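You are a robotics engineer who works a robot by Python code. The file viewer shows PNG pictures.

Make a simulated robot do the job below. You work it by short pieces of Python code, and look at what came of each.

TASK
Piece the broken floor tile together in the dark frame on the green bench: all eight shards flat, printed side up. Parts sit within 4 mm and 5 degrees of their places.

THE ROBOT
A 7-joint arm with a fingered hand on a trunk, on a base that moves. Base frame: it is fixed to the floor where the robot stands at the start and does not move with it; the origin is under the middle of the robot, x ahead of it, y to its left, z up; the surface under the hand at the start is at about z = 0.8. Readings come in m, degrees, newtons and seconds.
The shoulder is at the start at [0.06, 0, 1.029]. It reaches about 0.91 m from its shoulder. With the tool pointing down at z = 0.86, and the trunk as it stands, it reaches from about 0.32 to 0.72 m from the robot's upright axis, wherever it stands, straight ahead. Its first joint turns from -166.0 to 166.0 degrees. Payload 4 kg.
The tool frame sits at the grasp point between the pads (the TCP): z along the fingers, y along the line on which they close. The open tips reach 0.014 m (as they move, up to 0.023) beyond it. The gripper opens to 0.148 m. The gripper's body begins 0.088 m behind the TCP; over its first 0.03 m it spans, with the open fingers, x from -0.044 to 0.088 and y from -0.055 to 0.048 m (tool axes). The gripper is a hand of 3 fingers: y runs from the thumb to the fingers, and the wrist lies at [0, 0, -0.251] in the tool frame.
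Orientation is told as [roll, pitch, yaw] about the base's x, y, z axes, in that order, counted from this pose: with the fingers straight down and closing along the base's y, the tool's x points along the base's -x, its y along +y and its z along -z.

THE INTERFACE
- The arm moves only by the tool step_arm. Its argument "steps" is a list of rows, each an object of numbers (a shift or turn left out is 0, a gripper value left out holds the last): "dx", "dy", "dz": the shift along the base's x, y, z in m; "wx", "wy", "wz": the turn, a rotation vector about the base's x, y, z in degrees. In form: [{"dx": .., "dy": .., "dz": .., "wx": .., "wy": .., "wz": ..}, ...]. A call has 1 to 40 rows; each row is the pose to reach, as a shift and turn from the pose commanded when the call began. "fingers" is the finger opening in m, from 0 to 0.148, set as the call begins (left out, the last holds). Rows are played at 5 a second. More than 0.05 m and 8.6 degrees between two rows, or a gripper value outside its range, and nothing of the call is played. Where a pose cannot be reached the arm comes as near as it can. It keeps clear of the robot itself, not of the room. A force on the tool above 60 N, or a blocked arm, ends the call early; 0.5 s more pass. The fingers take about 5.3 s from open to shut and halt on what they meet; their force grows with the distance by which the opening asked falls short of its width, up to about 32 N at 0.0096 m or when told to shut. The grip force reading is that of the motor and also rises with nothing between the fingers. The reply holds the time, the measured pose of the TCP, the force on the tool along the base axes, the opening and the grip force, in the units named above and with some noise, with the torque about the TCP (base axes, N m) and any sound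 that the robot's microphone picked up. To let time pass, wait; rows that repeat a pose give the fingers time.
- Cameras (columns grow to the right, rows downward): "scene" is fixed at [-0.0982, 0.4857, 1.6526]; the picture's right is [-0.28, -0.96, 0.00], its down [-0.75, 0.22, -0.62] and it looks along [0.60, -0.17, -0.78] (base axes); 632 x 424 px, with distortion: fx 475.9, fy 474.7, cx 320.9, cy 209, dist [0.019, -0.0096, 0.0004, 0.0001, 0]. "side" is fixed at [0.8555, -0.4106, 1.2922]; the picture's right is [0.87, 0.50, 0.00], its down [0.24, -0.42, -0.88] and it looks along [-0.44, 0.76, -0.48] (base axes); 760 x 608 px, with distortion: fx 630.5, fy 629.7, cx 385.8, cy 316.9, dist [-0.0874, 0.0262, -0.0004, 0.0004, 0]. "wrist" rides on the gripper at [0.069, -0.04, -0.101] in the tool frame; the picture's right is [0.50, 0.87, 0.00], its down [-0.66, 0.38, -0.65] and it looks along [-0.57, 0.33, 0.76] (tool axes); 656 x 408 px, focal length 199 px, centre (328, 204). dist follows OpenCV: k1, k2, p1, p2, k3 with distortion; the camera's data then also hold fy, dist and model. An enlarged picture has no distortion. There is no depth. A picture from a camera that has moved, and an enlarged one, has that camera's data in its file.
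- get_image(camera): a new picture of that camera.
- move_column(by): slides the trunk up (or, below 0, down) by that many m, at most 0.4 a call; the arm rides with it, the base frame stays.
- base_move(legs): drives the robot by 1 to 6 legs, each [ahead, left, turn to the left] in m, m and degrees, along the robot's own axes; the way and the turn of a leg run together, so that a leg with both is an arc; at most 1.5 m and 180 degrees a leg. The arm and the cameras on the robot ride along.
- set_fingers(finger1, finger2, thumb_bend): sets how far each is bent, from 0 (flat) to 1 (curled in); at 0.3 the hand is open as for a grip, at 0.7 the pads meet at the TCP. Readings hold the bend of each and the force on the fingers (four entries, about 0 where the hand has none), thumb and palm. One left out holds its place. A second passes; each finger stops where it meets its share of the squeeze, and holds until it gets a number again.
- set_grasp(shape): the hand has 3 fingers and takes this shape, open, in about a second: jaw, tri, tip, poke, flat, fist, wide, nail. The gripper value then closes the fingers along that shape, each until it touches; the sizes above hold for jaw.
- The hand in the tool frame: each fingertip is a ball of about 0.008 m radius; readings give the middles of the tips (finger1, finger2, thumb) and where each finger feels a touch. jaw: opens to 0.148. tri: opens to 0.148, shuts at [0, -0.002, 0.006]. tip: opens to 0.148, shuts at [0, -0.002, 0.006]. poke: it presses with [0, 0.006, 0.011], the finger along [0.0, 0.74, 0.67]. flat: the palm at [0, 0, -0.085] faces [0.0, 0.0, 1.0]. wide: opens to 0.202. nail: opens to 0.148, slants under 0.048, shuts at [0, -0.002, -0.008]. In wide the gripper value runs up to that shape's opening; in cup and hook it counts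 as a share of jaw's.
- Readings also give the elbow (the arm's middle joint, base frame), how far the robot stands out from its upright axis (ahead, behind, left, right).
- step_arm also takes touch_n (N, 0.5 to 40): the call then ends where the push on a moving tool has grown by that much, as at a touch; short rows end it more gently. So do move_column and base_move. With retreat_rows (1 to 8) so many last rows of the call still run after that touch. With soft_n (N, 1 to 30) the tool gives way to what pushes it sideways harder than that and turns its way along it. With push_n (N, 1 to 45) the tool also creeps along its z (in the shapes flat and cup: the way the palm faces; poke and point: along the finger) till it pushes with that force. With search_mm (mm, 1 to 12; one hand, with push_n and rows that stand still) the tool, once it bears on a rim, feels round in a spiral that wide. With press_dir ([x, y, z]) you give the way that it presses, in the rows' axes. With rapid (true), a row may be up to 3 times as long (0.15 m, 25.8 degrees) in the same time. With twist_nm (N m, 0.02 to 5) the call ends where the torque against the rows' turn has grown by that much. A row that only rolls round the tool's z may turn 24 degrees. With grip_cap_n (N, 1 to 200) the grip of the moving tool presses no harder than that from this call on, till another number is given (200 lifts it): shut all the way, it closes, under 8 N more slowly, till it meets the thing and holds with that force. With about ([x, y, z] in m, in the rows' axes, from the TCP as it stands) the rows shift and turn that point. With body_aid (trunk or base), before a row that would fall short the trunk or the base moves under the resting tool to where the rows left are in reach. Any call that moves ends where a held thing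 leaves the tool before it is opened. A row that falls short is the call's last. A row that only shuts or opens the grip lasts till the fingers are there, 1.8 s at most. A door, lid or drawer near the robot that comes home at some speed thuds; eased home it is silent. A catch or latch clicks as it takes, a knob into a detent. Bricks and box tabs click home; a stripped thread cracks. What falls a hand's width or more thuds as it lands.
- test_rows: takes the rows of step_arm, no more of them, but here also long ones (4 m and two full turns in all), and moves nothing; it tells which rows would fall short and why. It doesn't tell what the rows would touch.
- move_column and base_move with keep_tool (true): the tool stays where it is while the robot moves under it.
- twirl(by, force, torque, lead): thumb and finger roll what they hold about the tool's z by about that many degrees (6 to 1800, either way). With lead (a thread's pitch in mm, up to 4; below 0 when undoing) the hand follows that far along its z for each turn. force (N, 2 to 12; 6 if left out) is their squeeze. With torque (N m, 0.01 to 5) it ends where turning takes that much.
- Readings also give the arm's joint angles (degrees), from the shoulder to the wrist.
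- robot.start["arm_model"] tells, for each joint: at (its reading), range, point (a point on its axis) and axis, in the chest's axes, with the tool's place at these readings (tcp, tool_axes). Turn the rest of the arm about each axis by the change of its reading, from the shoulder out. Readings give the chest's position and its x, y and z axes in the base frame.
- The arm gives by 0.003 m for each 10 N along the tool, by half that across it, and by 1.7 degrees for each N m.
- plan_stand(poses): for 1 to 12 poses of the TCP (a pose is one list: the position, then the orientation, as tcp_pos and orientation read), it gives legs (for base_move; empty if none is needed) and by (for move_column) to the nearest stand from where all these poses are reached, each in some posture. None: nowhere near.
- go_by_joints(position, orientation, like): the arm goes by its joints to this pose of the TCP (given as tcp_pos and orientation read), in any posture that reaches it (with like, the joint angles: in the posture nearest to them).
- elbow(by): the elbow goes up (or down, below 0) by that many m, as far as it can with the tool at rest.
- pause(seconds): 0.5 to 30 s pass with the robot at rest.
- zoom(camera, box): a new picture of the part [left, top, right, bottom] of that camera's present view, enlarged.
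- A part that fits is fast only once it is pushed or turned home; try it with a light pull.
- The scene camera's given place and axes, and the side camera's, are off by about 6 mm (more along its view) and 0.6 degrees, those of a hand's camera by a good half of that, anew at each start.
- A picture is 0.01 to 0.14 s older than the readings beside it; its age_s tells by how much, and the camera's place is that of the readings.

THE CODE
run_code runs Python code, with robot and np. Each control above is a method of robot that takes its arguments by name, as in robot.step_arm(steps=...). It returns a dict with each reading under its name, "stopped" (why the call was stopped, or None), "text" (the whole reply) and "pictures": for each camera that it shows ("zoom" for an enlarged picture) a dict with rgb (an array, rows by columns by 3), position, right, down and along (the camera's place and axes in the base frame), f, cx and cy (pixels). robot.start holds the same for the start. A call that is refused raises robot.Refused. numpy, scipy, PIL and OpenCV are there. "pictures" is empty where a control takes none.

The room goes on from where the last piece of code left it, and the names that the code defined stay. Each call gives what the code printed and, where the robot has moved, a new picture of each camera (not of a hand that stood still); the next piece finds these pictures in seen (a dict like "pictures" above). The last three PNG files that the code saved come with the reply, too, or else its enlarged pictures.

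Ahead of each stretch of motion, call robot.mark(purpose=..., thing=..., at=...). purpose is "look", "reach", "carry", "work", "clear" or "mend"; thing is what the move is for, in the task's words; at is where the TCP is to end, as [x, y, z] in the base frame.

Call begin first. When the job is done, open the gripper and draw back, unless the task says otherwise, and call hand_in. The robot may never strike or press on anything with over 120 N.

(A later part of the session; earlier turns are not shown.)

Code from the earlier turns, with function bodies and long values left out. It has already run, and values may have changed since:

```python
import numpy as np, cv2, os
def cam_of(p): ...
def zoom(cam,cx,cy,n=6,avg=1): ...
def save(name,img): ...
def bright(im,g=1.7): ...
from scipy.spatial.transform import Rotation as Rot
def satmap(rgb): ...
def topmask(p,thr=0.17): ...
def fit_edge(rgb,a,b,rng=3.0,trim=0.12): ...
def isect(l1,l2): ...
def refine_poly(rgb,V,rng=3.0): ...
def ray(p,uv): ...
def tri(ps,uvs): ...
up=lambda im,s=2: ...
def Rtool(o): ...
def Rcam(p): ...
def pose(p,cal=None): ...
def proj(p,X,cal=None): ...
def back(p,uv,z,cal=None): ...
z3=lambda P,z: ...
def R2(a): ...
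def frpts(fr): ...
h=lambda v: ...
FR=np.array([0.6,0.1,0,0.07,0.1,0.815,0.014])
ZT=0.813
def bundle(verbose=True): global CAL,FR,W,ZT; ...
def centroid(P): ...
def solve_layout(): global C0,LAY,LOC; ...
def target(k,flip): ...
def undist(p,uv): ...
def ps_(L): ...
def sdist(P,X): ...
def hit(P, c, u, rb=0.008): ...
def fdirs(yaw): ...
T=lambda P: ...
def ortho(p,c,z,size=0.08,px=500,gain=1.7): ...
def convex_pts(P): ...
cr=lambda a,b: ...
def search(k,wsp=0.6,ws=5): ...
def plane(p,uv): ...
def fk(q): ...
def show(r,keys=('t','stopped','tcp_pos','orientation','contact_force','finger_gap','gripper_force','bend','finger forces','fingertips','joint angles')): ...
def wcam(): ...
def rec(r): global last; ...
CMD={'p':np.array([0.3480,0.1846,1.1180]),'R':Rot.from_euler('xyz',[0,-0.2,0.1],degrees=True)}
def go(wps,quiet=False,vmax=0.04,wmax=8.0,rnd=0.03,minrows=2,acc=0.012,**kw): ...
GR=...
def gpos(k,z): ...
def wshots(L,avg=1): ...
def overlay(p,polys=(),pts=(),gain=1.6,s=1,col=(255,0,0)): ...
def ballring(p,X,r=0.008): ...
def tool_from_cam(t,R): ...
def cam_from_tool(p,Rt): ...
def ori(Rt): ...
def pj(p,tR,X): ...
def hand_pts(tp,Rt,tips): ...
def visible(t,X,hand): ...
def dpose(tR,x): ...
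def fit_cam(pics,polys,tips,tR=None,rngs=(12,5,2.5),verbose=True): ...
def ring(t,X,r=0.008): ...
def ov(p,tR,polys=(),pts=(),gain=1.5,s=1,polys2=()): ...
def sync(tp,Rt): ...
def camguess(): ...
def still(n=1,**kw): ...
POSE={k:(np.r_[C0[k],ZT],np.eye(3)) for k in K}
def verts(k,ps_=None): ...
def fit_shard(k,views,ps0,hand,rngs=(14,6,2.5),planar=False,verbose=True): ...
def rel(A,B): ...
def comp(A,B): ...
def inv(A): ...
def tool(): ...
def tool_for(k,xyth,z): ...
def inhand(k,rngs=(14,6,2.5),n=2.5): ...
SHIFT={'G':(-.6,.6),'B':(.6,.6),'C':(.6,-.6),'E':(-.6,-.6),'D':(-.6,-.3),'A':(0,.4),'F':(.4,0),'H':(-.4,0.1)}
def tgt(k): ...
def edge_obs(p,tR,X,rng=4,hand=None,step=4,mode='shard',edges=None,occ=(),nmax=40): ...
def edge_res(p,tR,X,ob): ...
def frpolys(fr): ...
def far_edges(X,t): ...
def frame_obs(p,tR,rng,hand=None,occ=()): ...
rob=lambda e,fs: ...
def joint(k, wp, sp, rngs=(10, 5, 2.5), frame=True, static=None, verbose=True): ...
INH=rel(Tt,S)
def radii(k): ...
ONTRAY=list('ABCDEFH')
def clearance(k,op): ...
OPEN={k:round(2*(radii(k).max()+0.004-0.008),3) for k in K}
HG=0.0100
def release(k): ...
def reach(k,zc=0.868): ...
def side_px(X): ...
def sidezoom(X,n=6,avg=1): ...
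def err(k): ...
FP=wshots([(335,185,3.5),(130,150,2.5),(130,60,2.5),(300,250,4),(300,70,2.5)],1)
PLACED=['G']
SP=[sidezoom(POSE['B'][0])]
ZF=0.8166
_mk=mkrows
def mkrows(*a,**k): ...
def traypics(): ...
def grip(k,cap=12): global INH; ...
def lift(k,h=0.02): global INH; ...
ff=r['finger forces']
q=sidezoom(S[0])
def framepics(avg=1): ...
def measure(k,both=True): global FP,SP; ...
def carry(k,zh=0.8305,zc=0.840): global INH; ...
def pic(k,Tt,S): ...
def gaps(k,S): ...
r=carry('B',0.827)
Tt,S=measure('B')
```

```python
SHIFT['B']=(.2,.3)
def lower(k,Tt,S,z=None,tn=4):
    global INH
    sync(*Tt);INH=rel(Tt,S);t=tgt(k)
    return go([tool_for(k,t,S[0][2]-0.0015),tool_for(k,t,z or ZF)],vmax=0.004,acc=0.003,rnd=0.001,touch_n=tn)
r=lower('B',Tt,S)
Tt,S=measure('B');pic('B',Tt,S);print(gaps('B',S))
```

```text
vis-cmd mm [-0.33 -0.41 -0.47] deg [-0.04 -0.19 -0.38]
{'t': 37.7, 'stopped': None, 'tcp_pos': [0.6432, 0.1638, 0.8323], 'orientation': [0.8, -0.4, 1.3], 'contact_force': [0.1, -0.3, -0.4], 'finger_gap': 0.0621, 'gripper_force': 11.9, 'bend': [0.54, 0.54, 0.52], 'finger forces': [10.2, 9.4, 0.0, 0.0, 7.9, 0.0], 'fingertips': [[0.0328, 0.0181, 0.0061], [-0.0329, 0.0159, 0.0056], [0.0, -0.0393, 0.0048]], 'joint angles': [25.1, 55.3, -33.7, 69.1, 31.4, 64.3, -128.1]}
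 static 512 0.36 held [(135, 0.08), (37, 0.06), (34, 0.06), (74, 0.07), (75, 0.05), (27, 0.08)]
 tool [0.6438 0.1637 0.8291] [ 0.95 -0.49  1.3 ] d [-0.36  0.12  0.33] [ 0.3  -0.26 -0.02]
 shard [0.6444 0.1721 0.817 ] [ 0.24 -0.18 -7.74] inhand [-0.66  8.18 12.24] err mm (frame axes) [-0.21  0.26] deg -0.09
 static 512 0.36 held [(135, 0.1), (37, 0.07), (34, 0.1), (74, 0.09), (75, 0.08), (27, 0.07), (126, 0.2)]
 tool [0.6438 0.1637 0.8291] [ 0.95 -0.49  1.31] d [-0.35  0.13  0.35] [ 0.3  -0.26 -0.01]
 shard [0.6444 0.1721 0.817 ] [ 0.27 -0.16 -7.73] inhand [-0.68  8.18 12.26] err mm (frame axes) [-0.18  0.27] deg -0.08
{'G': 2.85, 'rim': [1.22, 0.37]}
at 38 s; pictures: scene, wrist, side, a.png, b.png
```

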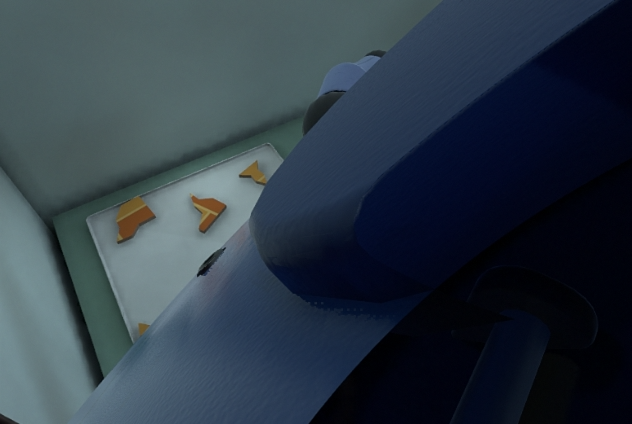

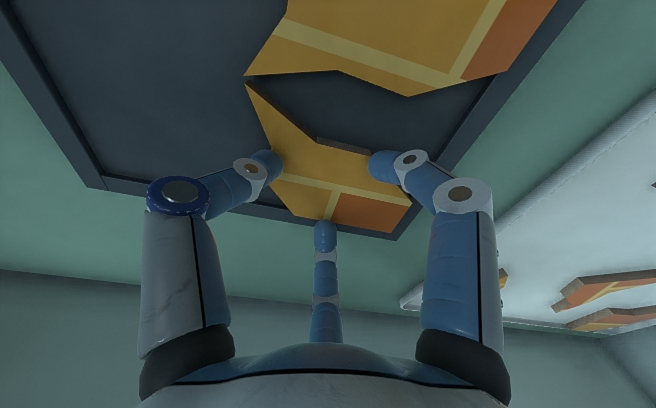

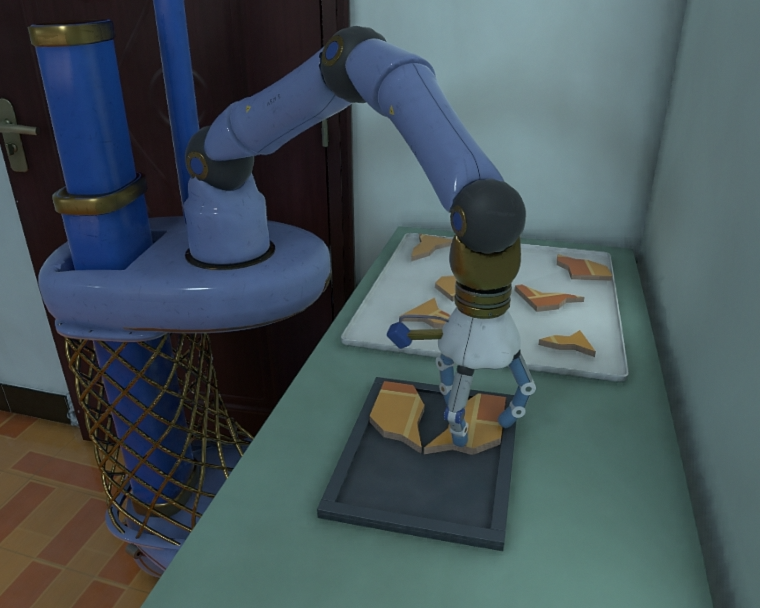

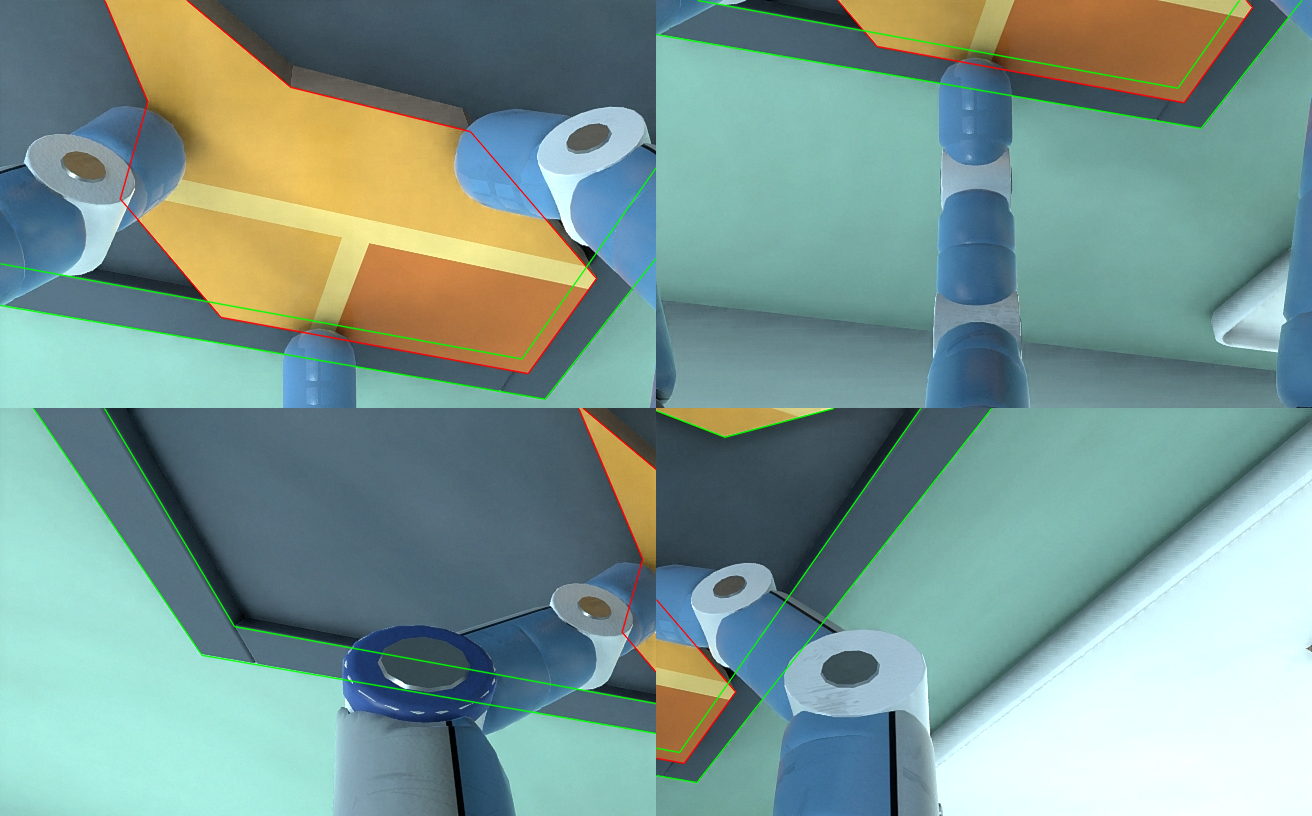

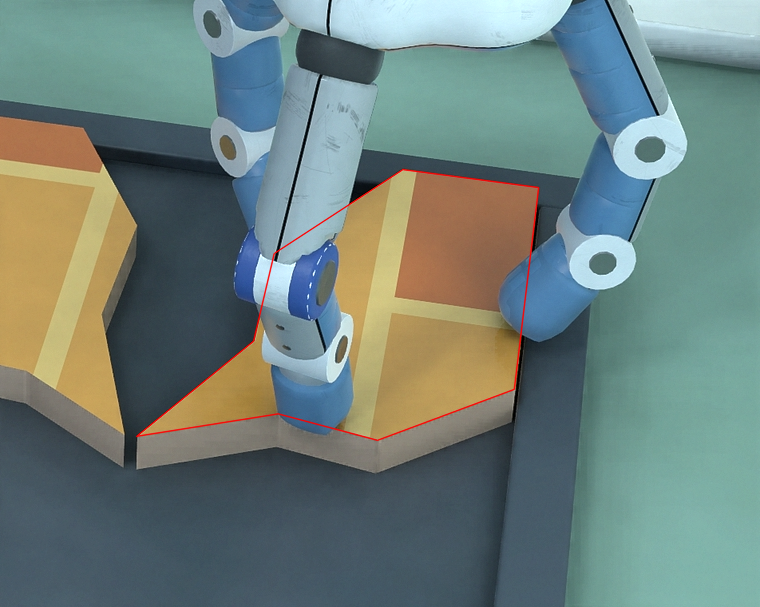

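```python
def evalgrip(k,yaw,c):
    c=np.array(c,float);U=fdirs(yaw);hs=[hit(LOC[k],c[None],u) for u in U];r=np.array([x[0][0] for x in hs]);an=np.array([x[1][0] for x in hs])
    B=c+r[:,None]*U;Pc=B-.008*U;ar=np.array([cr(Pc[(i+1)%3],Pc[(i+2)%3]) for i in range(3)])
    dv=np.linalg.norm(Pc[:,None]-LOC[k],axis=-1).min(-1);t=tgt(k);sh=np.array([0.0925,0.3535])
    print(k,yaw,c*1000,'r',(r*1000).round(1),'ang',an.round(0),'bc',(ar/ar.sum()).round(2),'dv',(dv*1000).round(1),'reach',np.linalg.norm(C0[k]+c-sh).round(3),np.linalg.norm(t[:2]+R2(t[2])@c-sh).round(3))
for yaw in (38,42):
    for c_ in ((-.002,-.011),(-.004,-.014),(-.006,-.014),(-.002,-.016)): evalgrip('C',yaw,c_)
for k in 'EDAFH': evalgrip(k,*GR[k])
```

```text
C 38 [ -2. -11.] r [33.9 53.1 39.2] ang [ 54.   5. -12.] bc [0.36 0.42 0.22] dv [ 3.3 15.7 30.4] reach 0.648 0.653
C 38 [ -4. -14.] r [28.1 56.6 37.4] ang [ 15.   5. -12.] bc [0.37 0.43 0.19] dv [ 5.2 15.  26.9] reach 0.644 0.652
C 38 [ -6. -14.] r [26.2 57.2 38.2] ang [ 15.   5. -12.] bc [0.34 0.44 0.22] dv [ 5.  13.2 25.3] reach 0.643 0.65
C 38 [ -2. -16.] r [29.2 57.9 34.6] ang [ 15.   5. -12.] bc [0.41 0.44 0.15] dv [ 7.6 17.6 27.3] reach 0.645 0.654
C 42 [ -2. -11.] r [31.  52.9 39.9] ang [ 50.   1. -16.] bc [0.37 0.42 0.21] dv [ 4.1 12.6 32.7] reach 0.648 0.653
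C 42 [ -4. -14.] r [27.7 56.4 38. ] ang [ 11.   1. -16.] bc [0.35 0.44 0.21] dv [ 6.7 11.6 29.1] reach 0.644 0.652
C 42 [ -6. -14.] r [25.8 57.  38.9] ang [ 11.   1. -16.] bc [0.32 0.44 0.24] dv [ 6.3  9.7 27.5] reach 0.643 0.65
C 42 [ -2. -16.] r [28.8 57.7 35.2] ang [ 11.   1. -16.] bc [0.39 0.45 0.17] dv [ 9.1 14.1 29.3] reach 0.645 0.654
E -36 [ 8. -8.] r [32.3 32.1 37. ] ang [ 7. -3. -8.] bc [0.64 0.11 0.25] dv [ 4.1  4.9 15.7] reach 0.56 0.623
D -12 [-2.5  2.5] r [36.9 30.6 37. ] ang [ -9.  23. -22.] bc [0.22 0.43 0.35] dv [ 6.5 15.1 23.6] reach 0.396 0.572
A -56 [-1. 19.] r [31.7 31.8 31.4] ang [ 1. -2. -1.] bc [-0.2   0.59  0.61] dv [39.9  9.2  5.3] reach 0.412 0.523
F 16 [-13.5   4.5] r [23.4 31.6 32.5] ang [  1. -12.  12.] bc [-0.08  0.52  0.56] dv [34.5  2.6  3.4] reach 0.367 0.639
H -118 [11.  6.] r [21.  23.5 24.8] ang [  3. -12.  10.] bc [-0.21  0.6   0.61] dv [25.3  2.7  4. ] reach 0.615 0.53
at 38 s; pictures: none, as the robot has not moved
```

```python
GR['C']=(40,[-.0045,-.0145]);OPEN['C']=0.104;evalgrip('C',*GR['C']);print(gpos('C',0)[:2]+fdirs(40)*0.06)
def settle(k):
    r=release(k);Tt,S=measure(k,False);sync(*Tt)
    e=Rot.from_matrix(S[1]).as_euler('xyz',degrees=True);POSE[k]=S
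    ok=abs(S[0][2]-ZF)<0.0008 and np.abs(e[:2]).max()<1
    if ok: PLACED.append(k)
    print(k,'flat' if ok else 'NOT FLAT',err(k),gaps(k,S));return ok
def atgrip(k):
    pics=traypics();Tt,_=joint(None,pics,[],frame=False,static=ONTRAY,rngs=(16,8,4,2.5));sync(*Tt);print('off',((Tt[0]-gpos(k,ZT+HG))*1000).round(2))
    evalgrip(k,CMD['o'][2],(CMD['p'][:2]-C0[k]).round(4))
    q=sidezoom(POSE[k][0]);save('a.png',ov(pics[0],cam_from_tool(*Tt),[verts(q) for q in ONTRAY]));save('b.png',ov(q,pose(q)))
sync(*Tt);INH=rel(Tt,S)
t=tgt('C');pc=t[:2]+R2(t[2])@GR['C'][1]
for wp in ([(gpos('C',.868),[0,0,40]),(gpos('C',.822),[0,0,40])],[(np.r_[pc,.86],[0,0,31]),(np.r_[pc,.828],[0,0,31])]): print(robot.test_rows(steps=mkrows(wp)[0])['text'])
if settle('B'):
    HG=0.0095
    r=reach('C',0.86);atgrip('C')
```

```text
C 40 [ -4.5 -14.5] r [27.2 57.1 37.4] ang [ 13.   3. -14.] bc [0.36 0.44 0.2 ] dv [ 6.4 13.  27.3] reach 0.644 0.652
[[0.57403036 0.69236106]
 [0.65364003 0.75916151]
 [0.67168608 0.65681729]]
  vis-cmd mm [-0.35  0.13  0.35] deg [ 0.3  -0.27 -0.01]
every row is in reach
fingertips at the last pose, as now bent (base frame): [[0.596, 0.694, 0.819], [0.648, 0.735, 0.818], [0.659, 0.671, 0.82]]
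every row is in reach
fingertips at the last pose, as now bent (base frame): [[0.624, 0.036, 0.825], [0.682, 0.068, 0.824], [0.682, 0.003, 0.826]]
{'t': 38.7, 'stopped': None, 'tcp_pos': [0.6433, 0.1639, 0.8323], 'orientation': [0.8, -0.4, 1.3], 'contact_force': [-0.3, 0.1, 0.6], 'finger_gap': 0.0718, 'gripper_force': 0.0, 'bend': [0.51, 0.51, 0.51], 'finger forces': [0.1, 0.1, 0.0, 0.0, 0.7, 0.0], 'fingertips': [[0.0384, 0.0223, 0.0059], [-0.0376, 0.0223, 0.0061], [-0.0004, -0.0443, 0.0063]], 'joint angles': [25.1, 55.3, -33.6, 69.1, 31.4, 64.3, -128.1]}
 static 514 0.37 held [(161, 0.11), (39, 0.12), (34, 0.12), (81, 0.09), (77, 0.08), (42, 0.28), (132, 0.37)]
 tool [0.644  0.1638 0.8291] [ 0.94 -0.52  1.3 ] d [ 0.2   0.12 -0.06] [-0.01 -0.03 -0.01]
 shard [0.6444 0.1721 0.8167] [ 0.06 -0.06 -7.61] inhand [-0.45  8.15 12.53] err mm (frame axes) [-0.18  0.35] deg 0.04
  vis-cmd mm [ 0.2   0.12 -0.06] deg [-0.01 -0.03 -0.01]
B flat ([0.02, 0.65], np.float64(0.04)) {'G': 2.98, 'rim': [1.35, 0.21]}
{'t': 43.0, 'stopped': None, 'tcp_pos': [0.6321, 0.7014, 0.8241], 'orientation': [-0.1, 0.6, 40.5], 'contact_force': [-0.4, 0.2, -0.1], 'finger_gap': 0.1019, 'gripper_force': 0.1, 'bend': [0.42, 0.42, 0.43], 'finger forces': [0.0, 0.0, 0.0, 0.1, 0.1, 0.0], 'fingertips': [[0.0515, 0.0301, 0.0061], [-0.0523, 0.0299, 0.0054], [-0.0005, -0.0604, 0.0064]], 'joint angles': [-16.2, 68.7, -23.1, 38.0, 21.9, 76.5, -104.8]}
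 static 434 0.2 held []
 tool [0.6338 0.7023 0.822 ] [-0.14  0.6  40.56] d [ 0.73 -0.44 -0.09] [-0.49  0.37  0.56]
  vis-cmd mm [ 0.73 -0.44 -0.09] deg [-0.14  0.6   0.56]
off [ 0.73 -0.44 -0.09]
C 40.55776129935794 [ -3.8 -14.9] r [27.7 57.2 36.8] ang [ 12.   2. -15.] bc [0.37 0.44 0.19] dv [ 7.1 13.3 27.9] reach 0.644 0.652
at 43 s; pictures: scene, wrist, side, a.png, b.png
```

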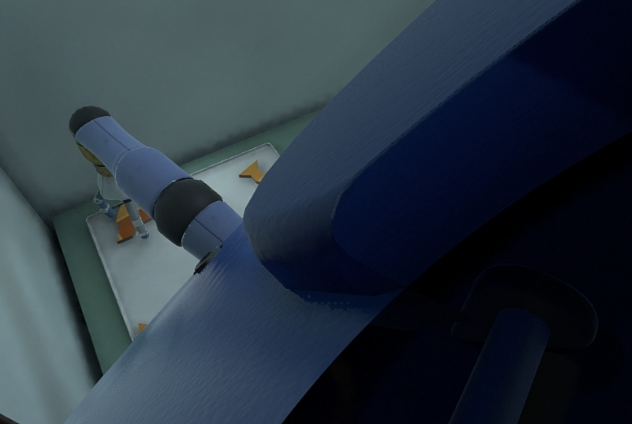

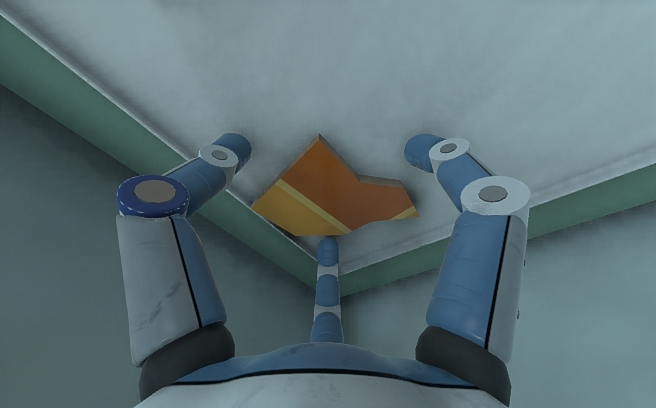

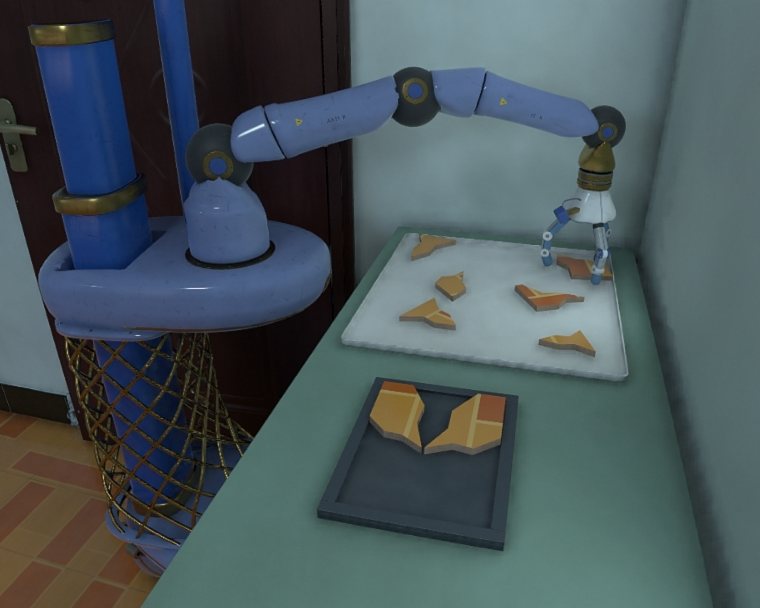

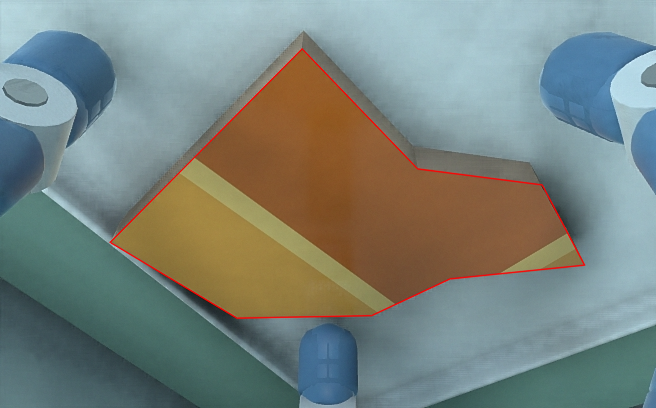

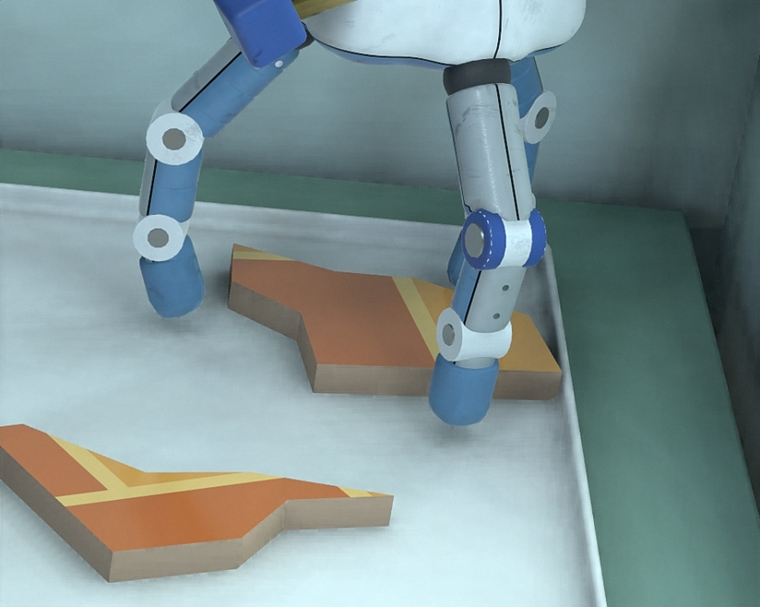

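```python
def grip(k,cap=12,n=1):
    global INH
    if k in ONTRAY: ONTRAY.remove(k)
    INH=rel(tool(),POSE[k])
    r=still(n,fingers=0.0,grip_cap_n=cap);print(r.get('touch'),r.get('mean force'))
    INH=inhand(k,rngs=(24,14,6,2.5));return r
def look(k):
    S=comp(tool(),INH);q=sidezoom(S[0]);p=zoom('wrist',328,195,n=3)
    save('a.png',ov(q,pose(q),[verts(k,S)]));save('b.png',ov(p,camguess(),[verts(k,S)]))
r=grip('C',n=7);look('C')
```

```text
{'t': 47.4, 'stopped': None, 'tcp_pos': [0.6339, 0.7011, 0.8273], 'orientation': [0.0, 0.0, 40.6], 'contact_force': [-1.5, 1.3, 4.2], 'finger_gap': 0.0512, 'gripper_force': 11.9, 'bend': [0.63, 0.49, 0.58], 'finger forces': [7.7, 11.5, 0.0, 0.0, 7.5, 0.1], 'fingertips': [[0.0203, 0.0107, 0.0054], [-0.0414, 0.0236, 0.0054], [-0.0001, -0.0285, 0.0051]], 'joint angles': [-16.3, 67.9, -23.0, 39.2, 22.0, 75.7, -105.1]}
[[0.0164, 0.0141, 0.0146], [-0.043, 0.0215, 0.0136], [-0.0038, -0.0315, 0.0143]] [-0.38, 0.19, 1.62]
  C n 87 q75 0.14 pos [0.6378 0.7168 0.81  ] rpy [-0.45  0.3   0.35]
  in hand [-12.56   8.44  11.92]
at 47 s; pictures: scene, wrist, side, a.png, b.png
```

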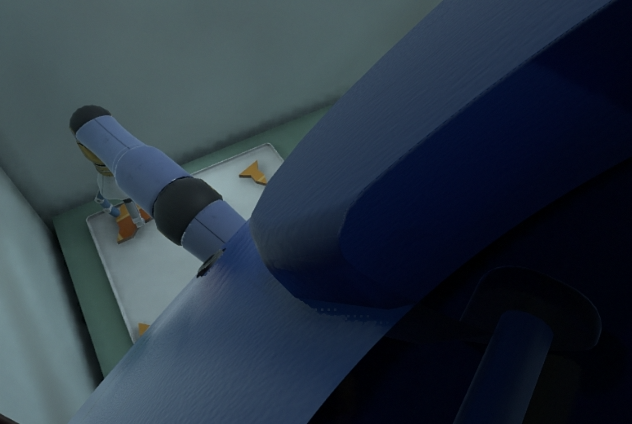

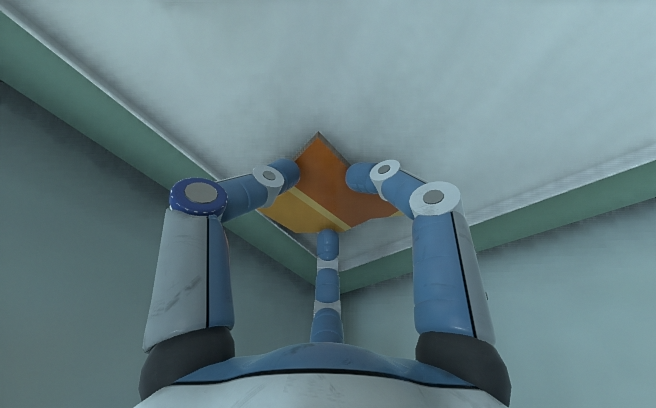

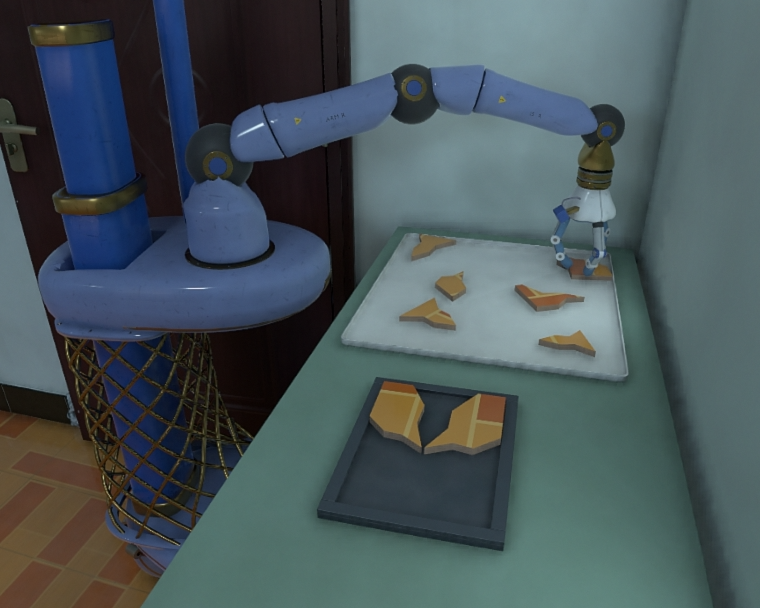

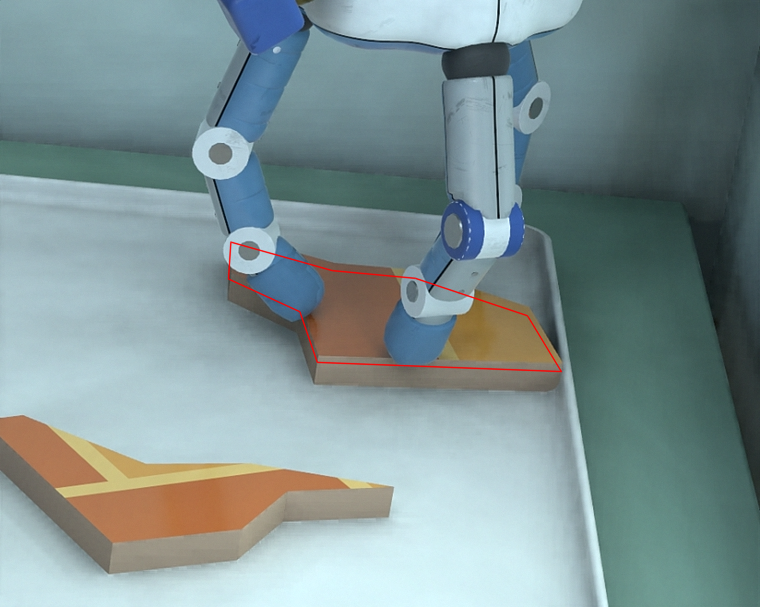

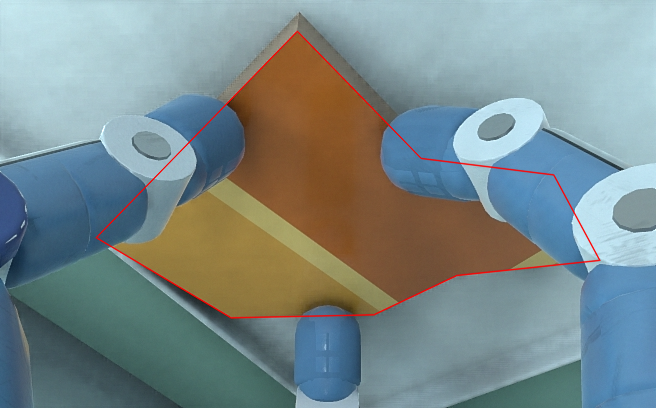

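```python
def lift(k,h=0.02,dxy=(0,0)):
    global INH
    robot.mark(purpose='carry',thing='shard '+k,at=tool_for(k,tgt(k),ZF)[0].tolist())
    r=go([(CMD['p']+[*dxy,h],CMD['o'])],vmax=0.008,acc=0.004);print(r.get('touch'))
    INH=inhand(k,rngs=(20,12,6,2.5));return r
def held(r):
    ff=r['finger forces'];tilt=np.degrees(np.arccos(-INH[1][2,2]))
    return r['stopped'] is None and min(ff[0],ff[1],ff[4])>4 and INH[0][2]<0.0135 and tilt<2.5
SHIFT['C']=(.2,-.4)
r=lift('C',dxy=(-.004,-.002))
if held(r):
    r=carry('C',0.829)
    Tt,S=measure('C');pic('C',Tt,S);print(gaps('C',S))
else: look('C')
```

```text
{'t': 48.7, 'stopped': None, 'tcp_pos': [0.6292, 0.6992, 0.8453], 'orientation': [-0.1, 0.5, 40.4], 'contact_force': [0.0, 0.2, -0.5], 'finger_gap': 0.0513, 'gripper_force': 11.8, 'bend': [0.63, 0.49, 0.58], 'finger forces': [7.5, 9.3, 0.0, 0.0, 8.2, 0.0], 'fingertips': [[0.0186, 0.0095, 0.0052], [-0.0413, 0.022, 0.006], [-0.0001, -0.0285, 0.0051]], 'joint angles': [-16.7, 65.7, -23.1, 40.5, 21.3, 77.1, -105.0]}
[[0.0159, 0.0147, 0.0141], [-0.044, 0.0198, 0.0147], [-0.0042, -0.0312, 0.0135]]
  C n 91 q75 0.08 pos [0.6343 0.7149 0.8295] rpy [-0.95  0.8   0.01]
  in hand [-12.95   8.2   12.35]
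{'t': 54.8, 'stopped': None, 'tcp_pos': [0.6595, 0.037, 0.8428], 'orientation': [-0.1, -1.0, 31.1], 'contact_force': [-0.3, -1.0, -0.9], 'finger_gap': 0.0511, 'gripper_force': 11.9, 'bend': [0.63, 0.49, 0.58], 'finger forces': [7.7, 8.8, 0.1, 0.0, 7.9, 0.1], 'fingertips': [[0.0186, 0.0095, 0.0052], [-0.0413, 0.022, 0.006], [-0.0001, -0.0285, 0.0051]], 'joint angles': [45.5, 68.4, -26.4, 35.9, 25.8, 78.6, -158.3]}
[[0.0148, 0.0143, 0.0139], [-0.0438, 0.0196, 0.0146], [-0.0041, -0.0308, 0.014]]
  C n 95 q75 0.09 pos [0.6681 0.0501 0.8293] rpy [-0.06  0.22 -9.25]
  in hand [-12.84   8.11  12.08]
 static 470 0.25 held [(88, 0.11), (11, 0.07), (62, 0.14), (25, 0.06), (3, 0.22)]
 tool [0.6608 0.0366 0.8411] [-0.1  -1.01 31.09] d [-0.38  0.22 -0.14] [ 0.05 -0.41 -0.29]
 shard [0.6679 0.0503 0.8292] [ 0.03 -0.19 -9.57] inhand [-12.87   8.11  12.08] err mm (frame axes) [-0.21  0.14] deg -0.41
 static 478 0.24 held [(88, 0.13), (11, 0.06), (61, 0.17), (25, 0.11), (3, 0.14), (101, 0.18)]
 tool [0.6607 0.0366 0.841 ] [-0.09 -1.06 31.07] d [-0.49  0.18 -0.2 ] [ 0.09 -0.45 -0.32]
 shard [0.6678 0.0502 0.8292] [ 0.01 -0.22 -9.67] inhand [-12.83   8.06  12.01] err mm (frame axes) [-0.34  0.08] deg -0.51
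{'G': 3.05, 'B': 2.11, 'rim': [1.4, 0.18]}
at 55 s; pictures: scene, wrist, side, a.png, b.png
```

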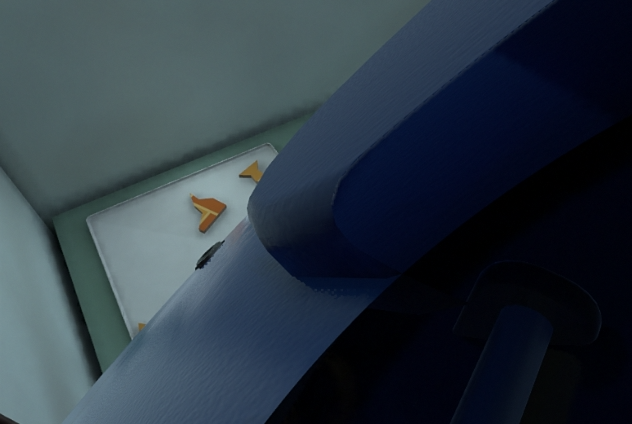

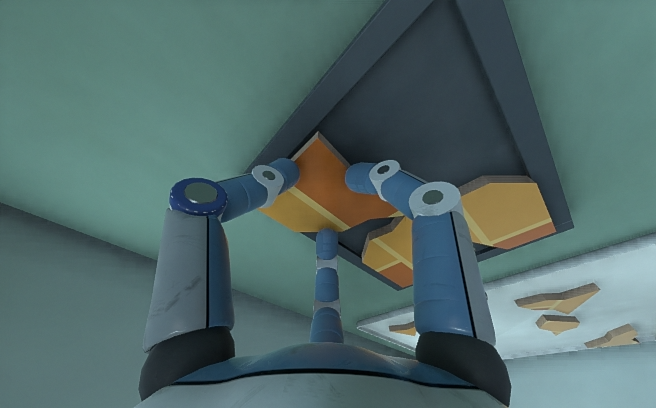

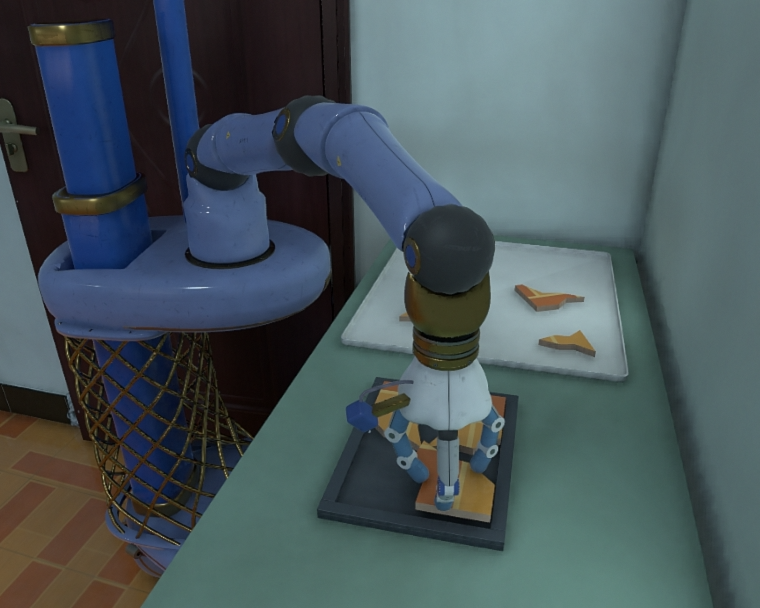

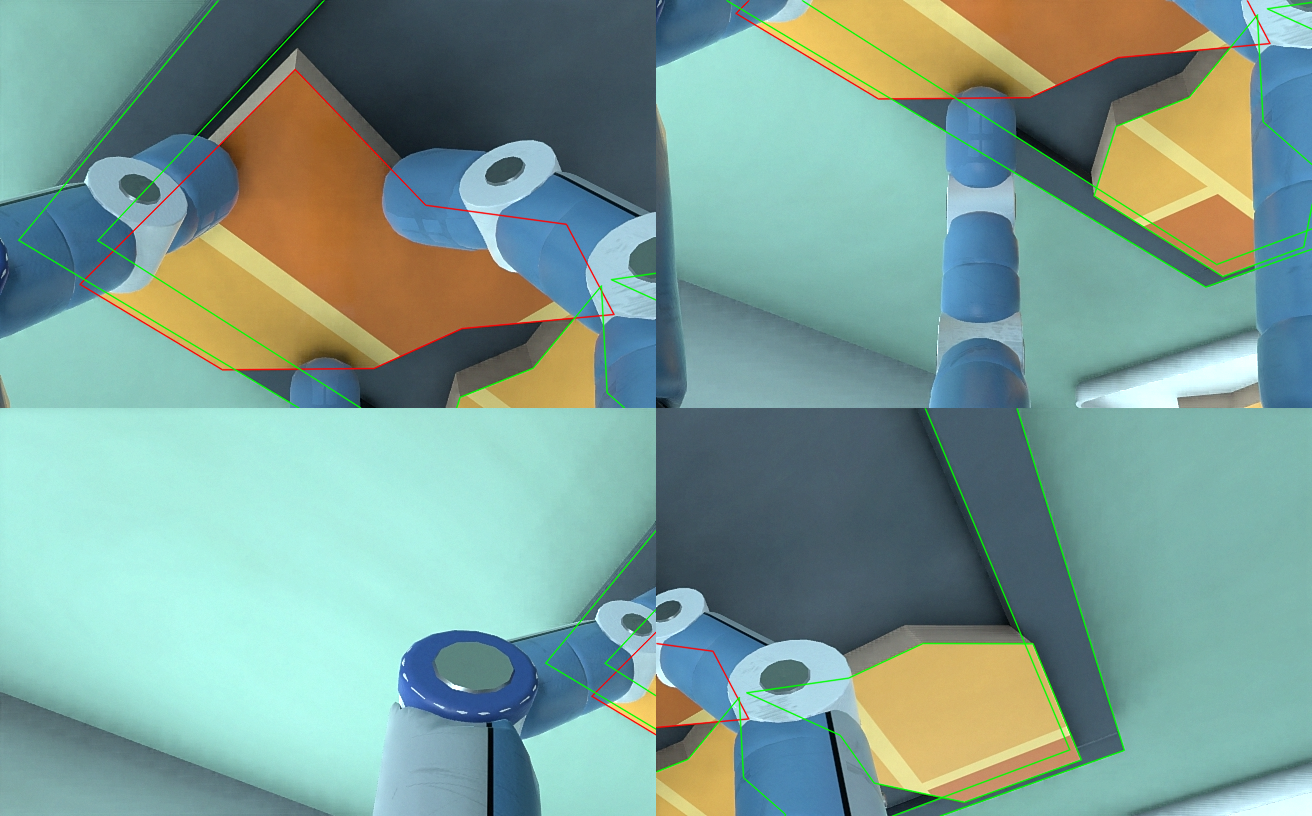

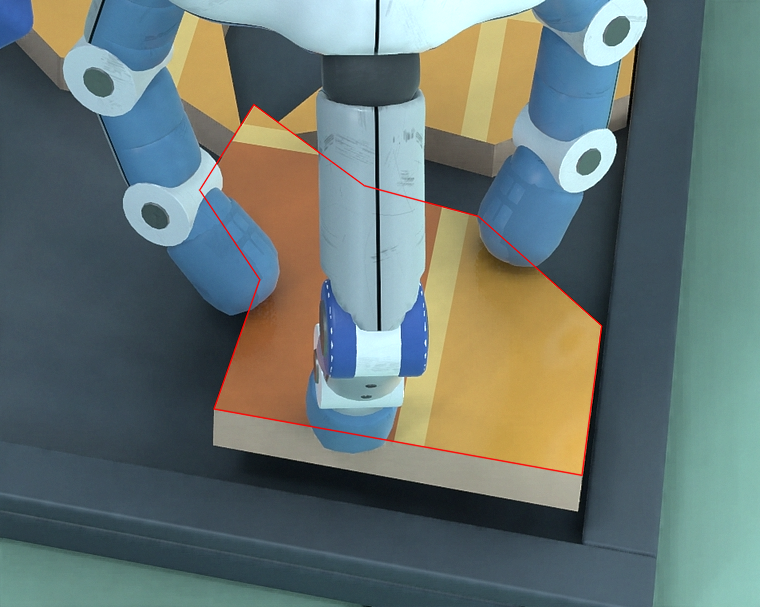

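```python
SHIFT['C']=(.5,-.3)
r=lower('C',Tt,S)
Tt,S=measure('C');pic('C',Tt,S);print(gaps('C',S))
```

```text
vis-cmd mm [-0.49  0.18 -0.2 ] deg [-0.16 -0.43 -0.32]
{'t': 56.1, 'stopped': None, 'tcp_pos': [0.6623, 0.0377, 0.831], 'orientation': [0.1, -0.7, 31.8], 'contact_force': [-0.5, -0.6, -1.1], 'finger_gap': 0.0511, 'gripper_force': 12.1, 'bend': [0.63, 0.49, 0.58], 'finger forces': [7.6, 8.7, 0.1, 0.0, 8.2, 0.0], 'fingertips': [[0.0186, 0.0095, 0.0052], [-0.0413, 0.022, 0.006], [-0.0001, -0.0285, 0.0051]], 'joint angles': [45.7, 70.0, -26.0, 34.7, 25.6, 78.3, -158.4]}
 static 453 0.25 held [(90, 0.1), (11, 0.09), (61, 0.15), (25, 0.06), (3, 0.19)]
 tool [0.6622 0.0367 0.8288] [ 0.06 -0.78 31.6 ] d [ 0.68 -0.05  0.4 ] [-0.04  0.1   0.03]
 shard [0.669  0.0504 0.8169] [ 0.06  0.03 -9.07] inhand [-12.86   8.08  12.05] err mm (frame axes) [ 0.63 -0.21] deg 0.09
 static 448 0.24 held [(90, 0.16), (11, 0.07), (61, 0.17), (25, 0.12), (2, 0.06), (108, 0.17)]
 tool [0.6621 0.0366 0.8288] [ 0.06 -0.82 31.58] d [ 0.63 -0.1   0.38] [-0.02  0.07  0.01]
 shard [0.669  0.0503 0.817 ] [ 0.01  0.   -9.19] inhand [-12.83   8.02  11.99] err mm (frame axes) [ 0.57 -0.32] deg -0.03
{'G': 4.02, 'B': 2.7, 'rim': [0.21, 0.25]}
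at 56 s; pictures: scene, wrist, side, a.png, b.png
```

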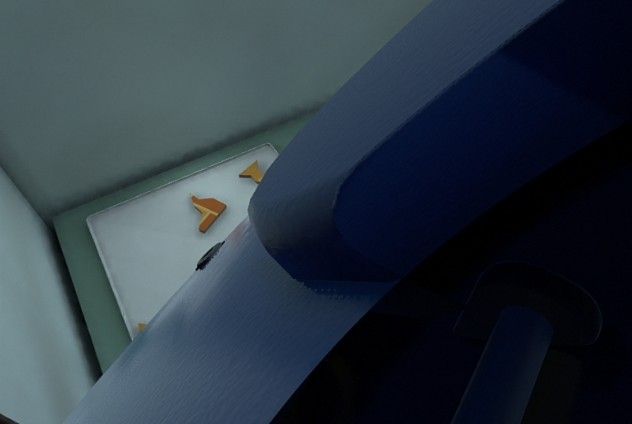

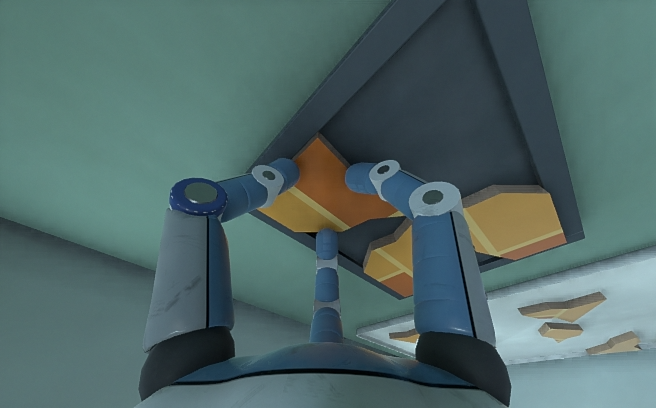

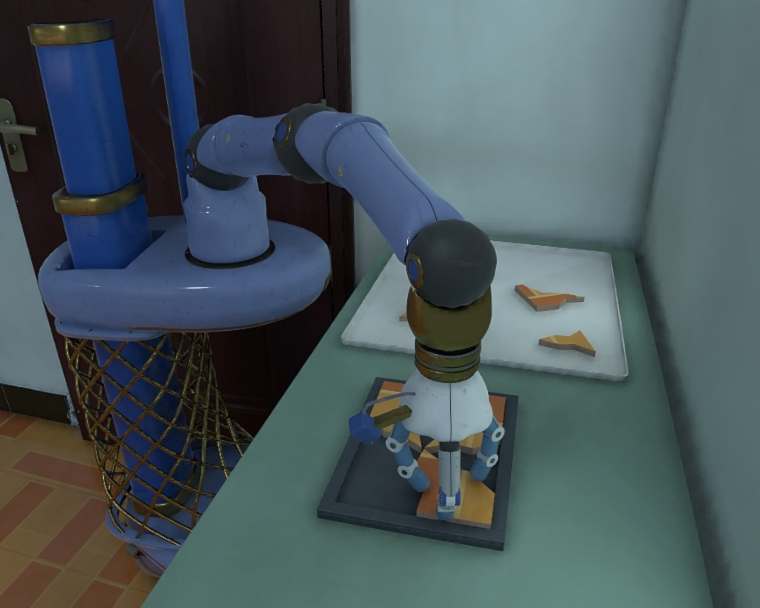

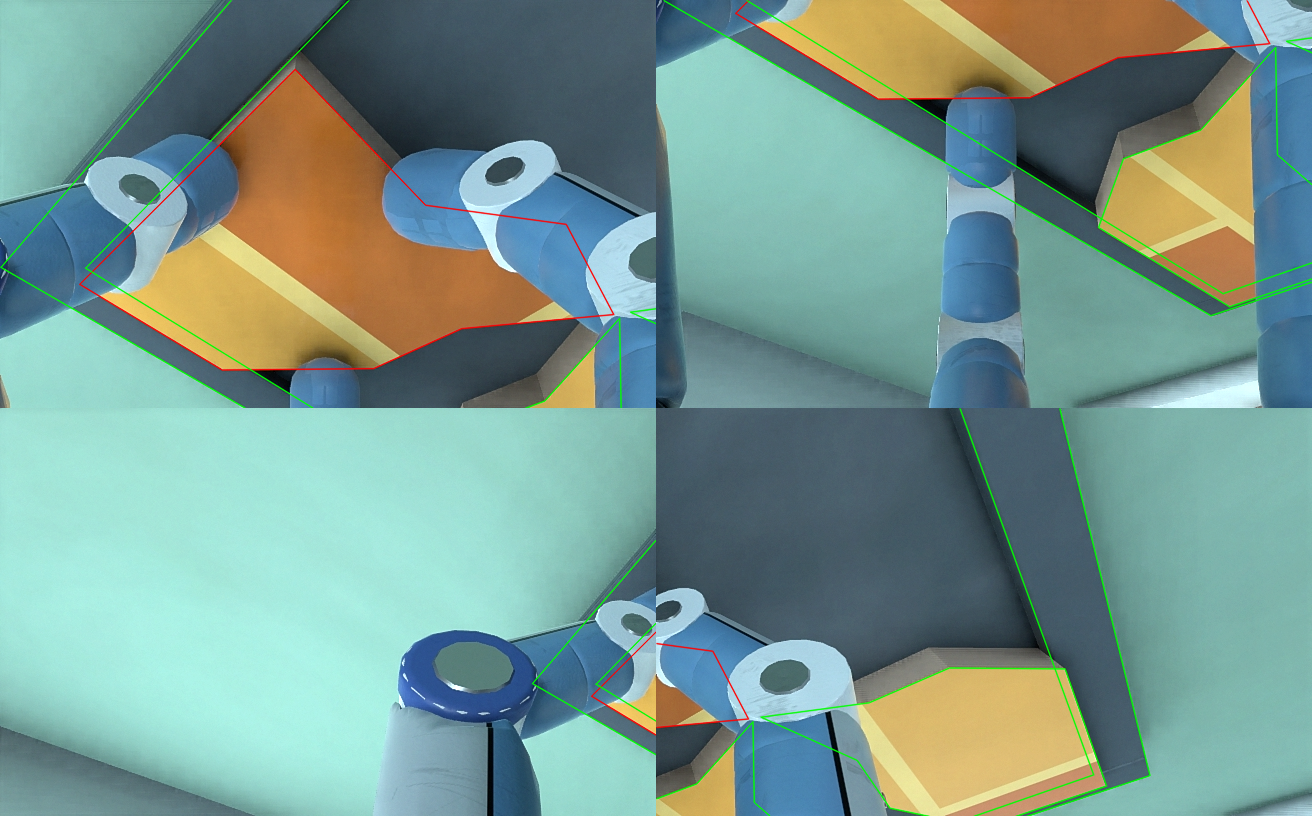

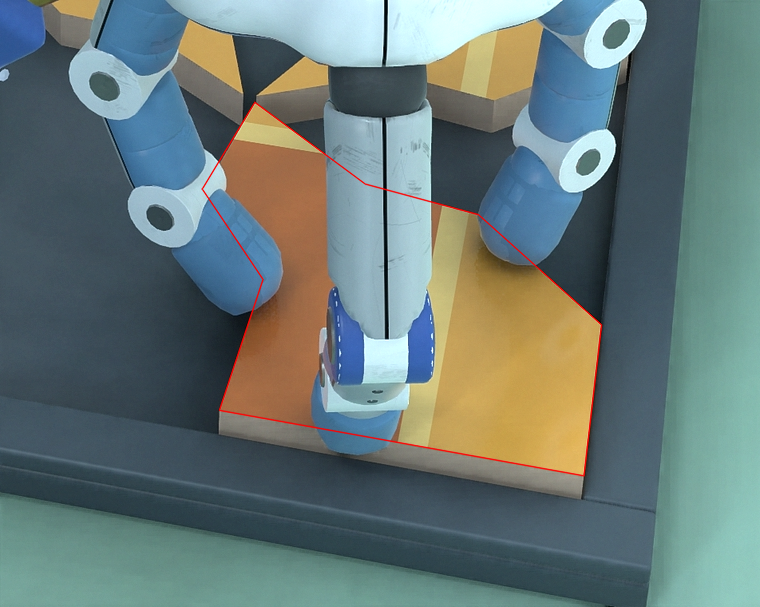

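```python
def release(k,d=0.025):
    robot.mark(purpose='clear',thing='shard '+k,at=CMD['p'].tolist())
    b=last['bend'];r=rec(robot.set_fingers(finger1=round(b[0]-d,3),finger2=round(b[1]-d,3),thumb_bend=round(b[2]-d,3)));show(r);return r
sync(*Tt);INH=rel(Tt,S)
GR['E']=(-36,[.0085,-.0062]);evalgrip('E',*GR['E']);OPEN['E']=0.07
if settle('C'):
    r=reach('E',0.86);atgrip('E')
```

```text
vis-cmd mm [ 0.63 -0.1   0.38] deg [0.02 0.07 0.01]
E -36 [ 8.5 -6.2] r [31.  31.9 38.7] ang [ 7. -3. -8.] bc [0.63 0.1  0.27] dv [ 5.3  6.8 16.3] reach 0.561 0.621
{'t': 57.0, 'stopped': None, 'tcp_pos': [0.6626, 0.0378, 0.8313], 'orientation': [0.2, -0.8, 31.7], 'contact_force': [-0.1, -0.6, 0.1], 'finger_gap': 0.0395, 'gripper_force': 0.0, 'bend': [0.6, 0.46, 0.55], 'finger forces': [0.0, 0.0, 0.0, 0.0, 0.1, 0.0], 'fingertips': [[0.024, 0.0132, 0.0053], [-0.0459, 0.0258, 0.0059], [0.0005, -0.0361, 0.0059]], 'joint angles': [45.7, 70.0, -26.0, 34.6, 25.6, 78.3, -158.4]}
 static 526 0.22 held [(114, 0.19), (14, 0.05), (79, 0.19), (28, 0.14), (11, 0.11), (121, 0.21)]
 tool [0.6624 0.0367 0.8291] [ 3.000e-02 -8.700e-01  3.161e+01] d [0.29 0.11 0.35] [ 0.   -0.06  0.02]
 shard [0.6691 0.05   0.8166] [ 0.14 -0.06 -9.2 ] inhand [-12.43   7.85  12.73] err mm (frame axes) [ 0.55 -0.56] deg -0.04
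  vis-cmd mm [0.29 0.11 0.35] deg [-0.03 -0.05  0.02]
C flat ([1.05, -0.86], np.float64(-0.04)) {'G': 4.15, 'B': 2.94, 'rim': [0.23, -0.0]}
{'t': 61.3, 'stopped': None, 'tcp_pos': [0.6167, 0.5477, 0.8238], 'orientation': [0.0, 0.3, -36.0], 'contact_force': [-0.7, 0.1, 1.2], 'finger_gap': 0.0699, 'gripper_force': 0.0, 'bend': [0.51, 0.51, 0.51], 'finger forces': [0.0, 0.0, 0.0, 0.0, 0.0, 0.0], 'fingertips': [[0.0369, 0.0219, 0.0063], [-0.0364, 0.0211, 0.0054], [0.0003, -0.0414, 0.0065]], 'joint angles': [-19.7, 54.6, -40.3, 76.7, 36.9, 62.1, -56.0]}
 static 425 0.14 held []
 tool [0.6168 0.5493 0.8217] [ -0.07   0.38 -36.02] d [-1.61  1.31 -0.46] [ 0.17  0.34 -0.02]
  vis-cmd mm [-1.61  1.31 -0.46] deg [-0.07  0.38 -0.02]
off [-1.61  1.31 -0.46]
E -36.023744884671785 [ 6.9 -4.9] r [29.  33.7 38.5] ang [ 7. -3. -8.] bc [0.61 0.12 0.27] dv [ 4.4  7.9 18.4] reach 0.56 0.62
at 61 s; pictures: scene, wrist, side, a.png, b.png
```

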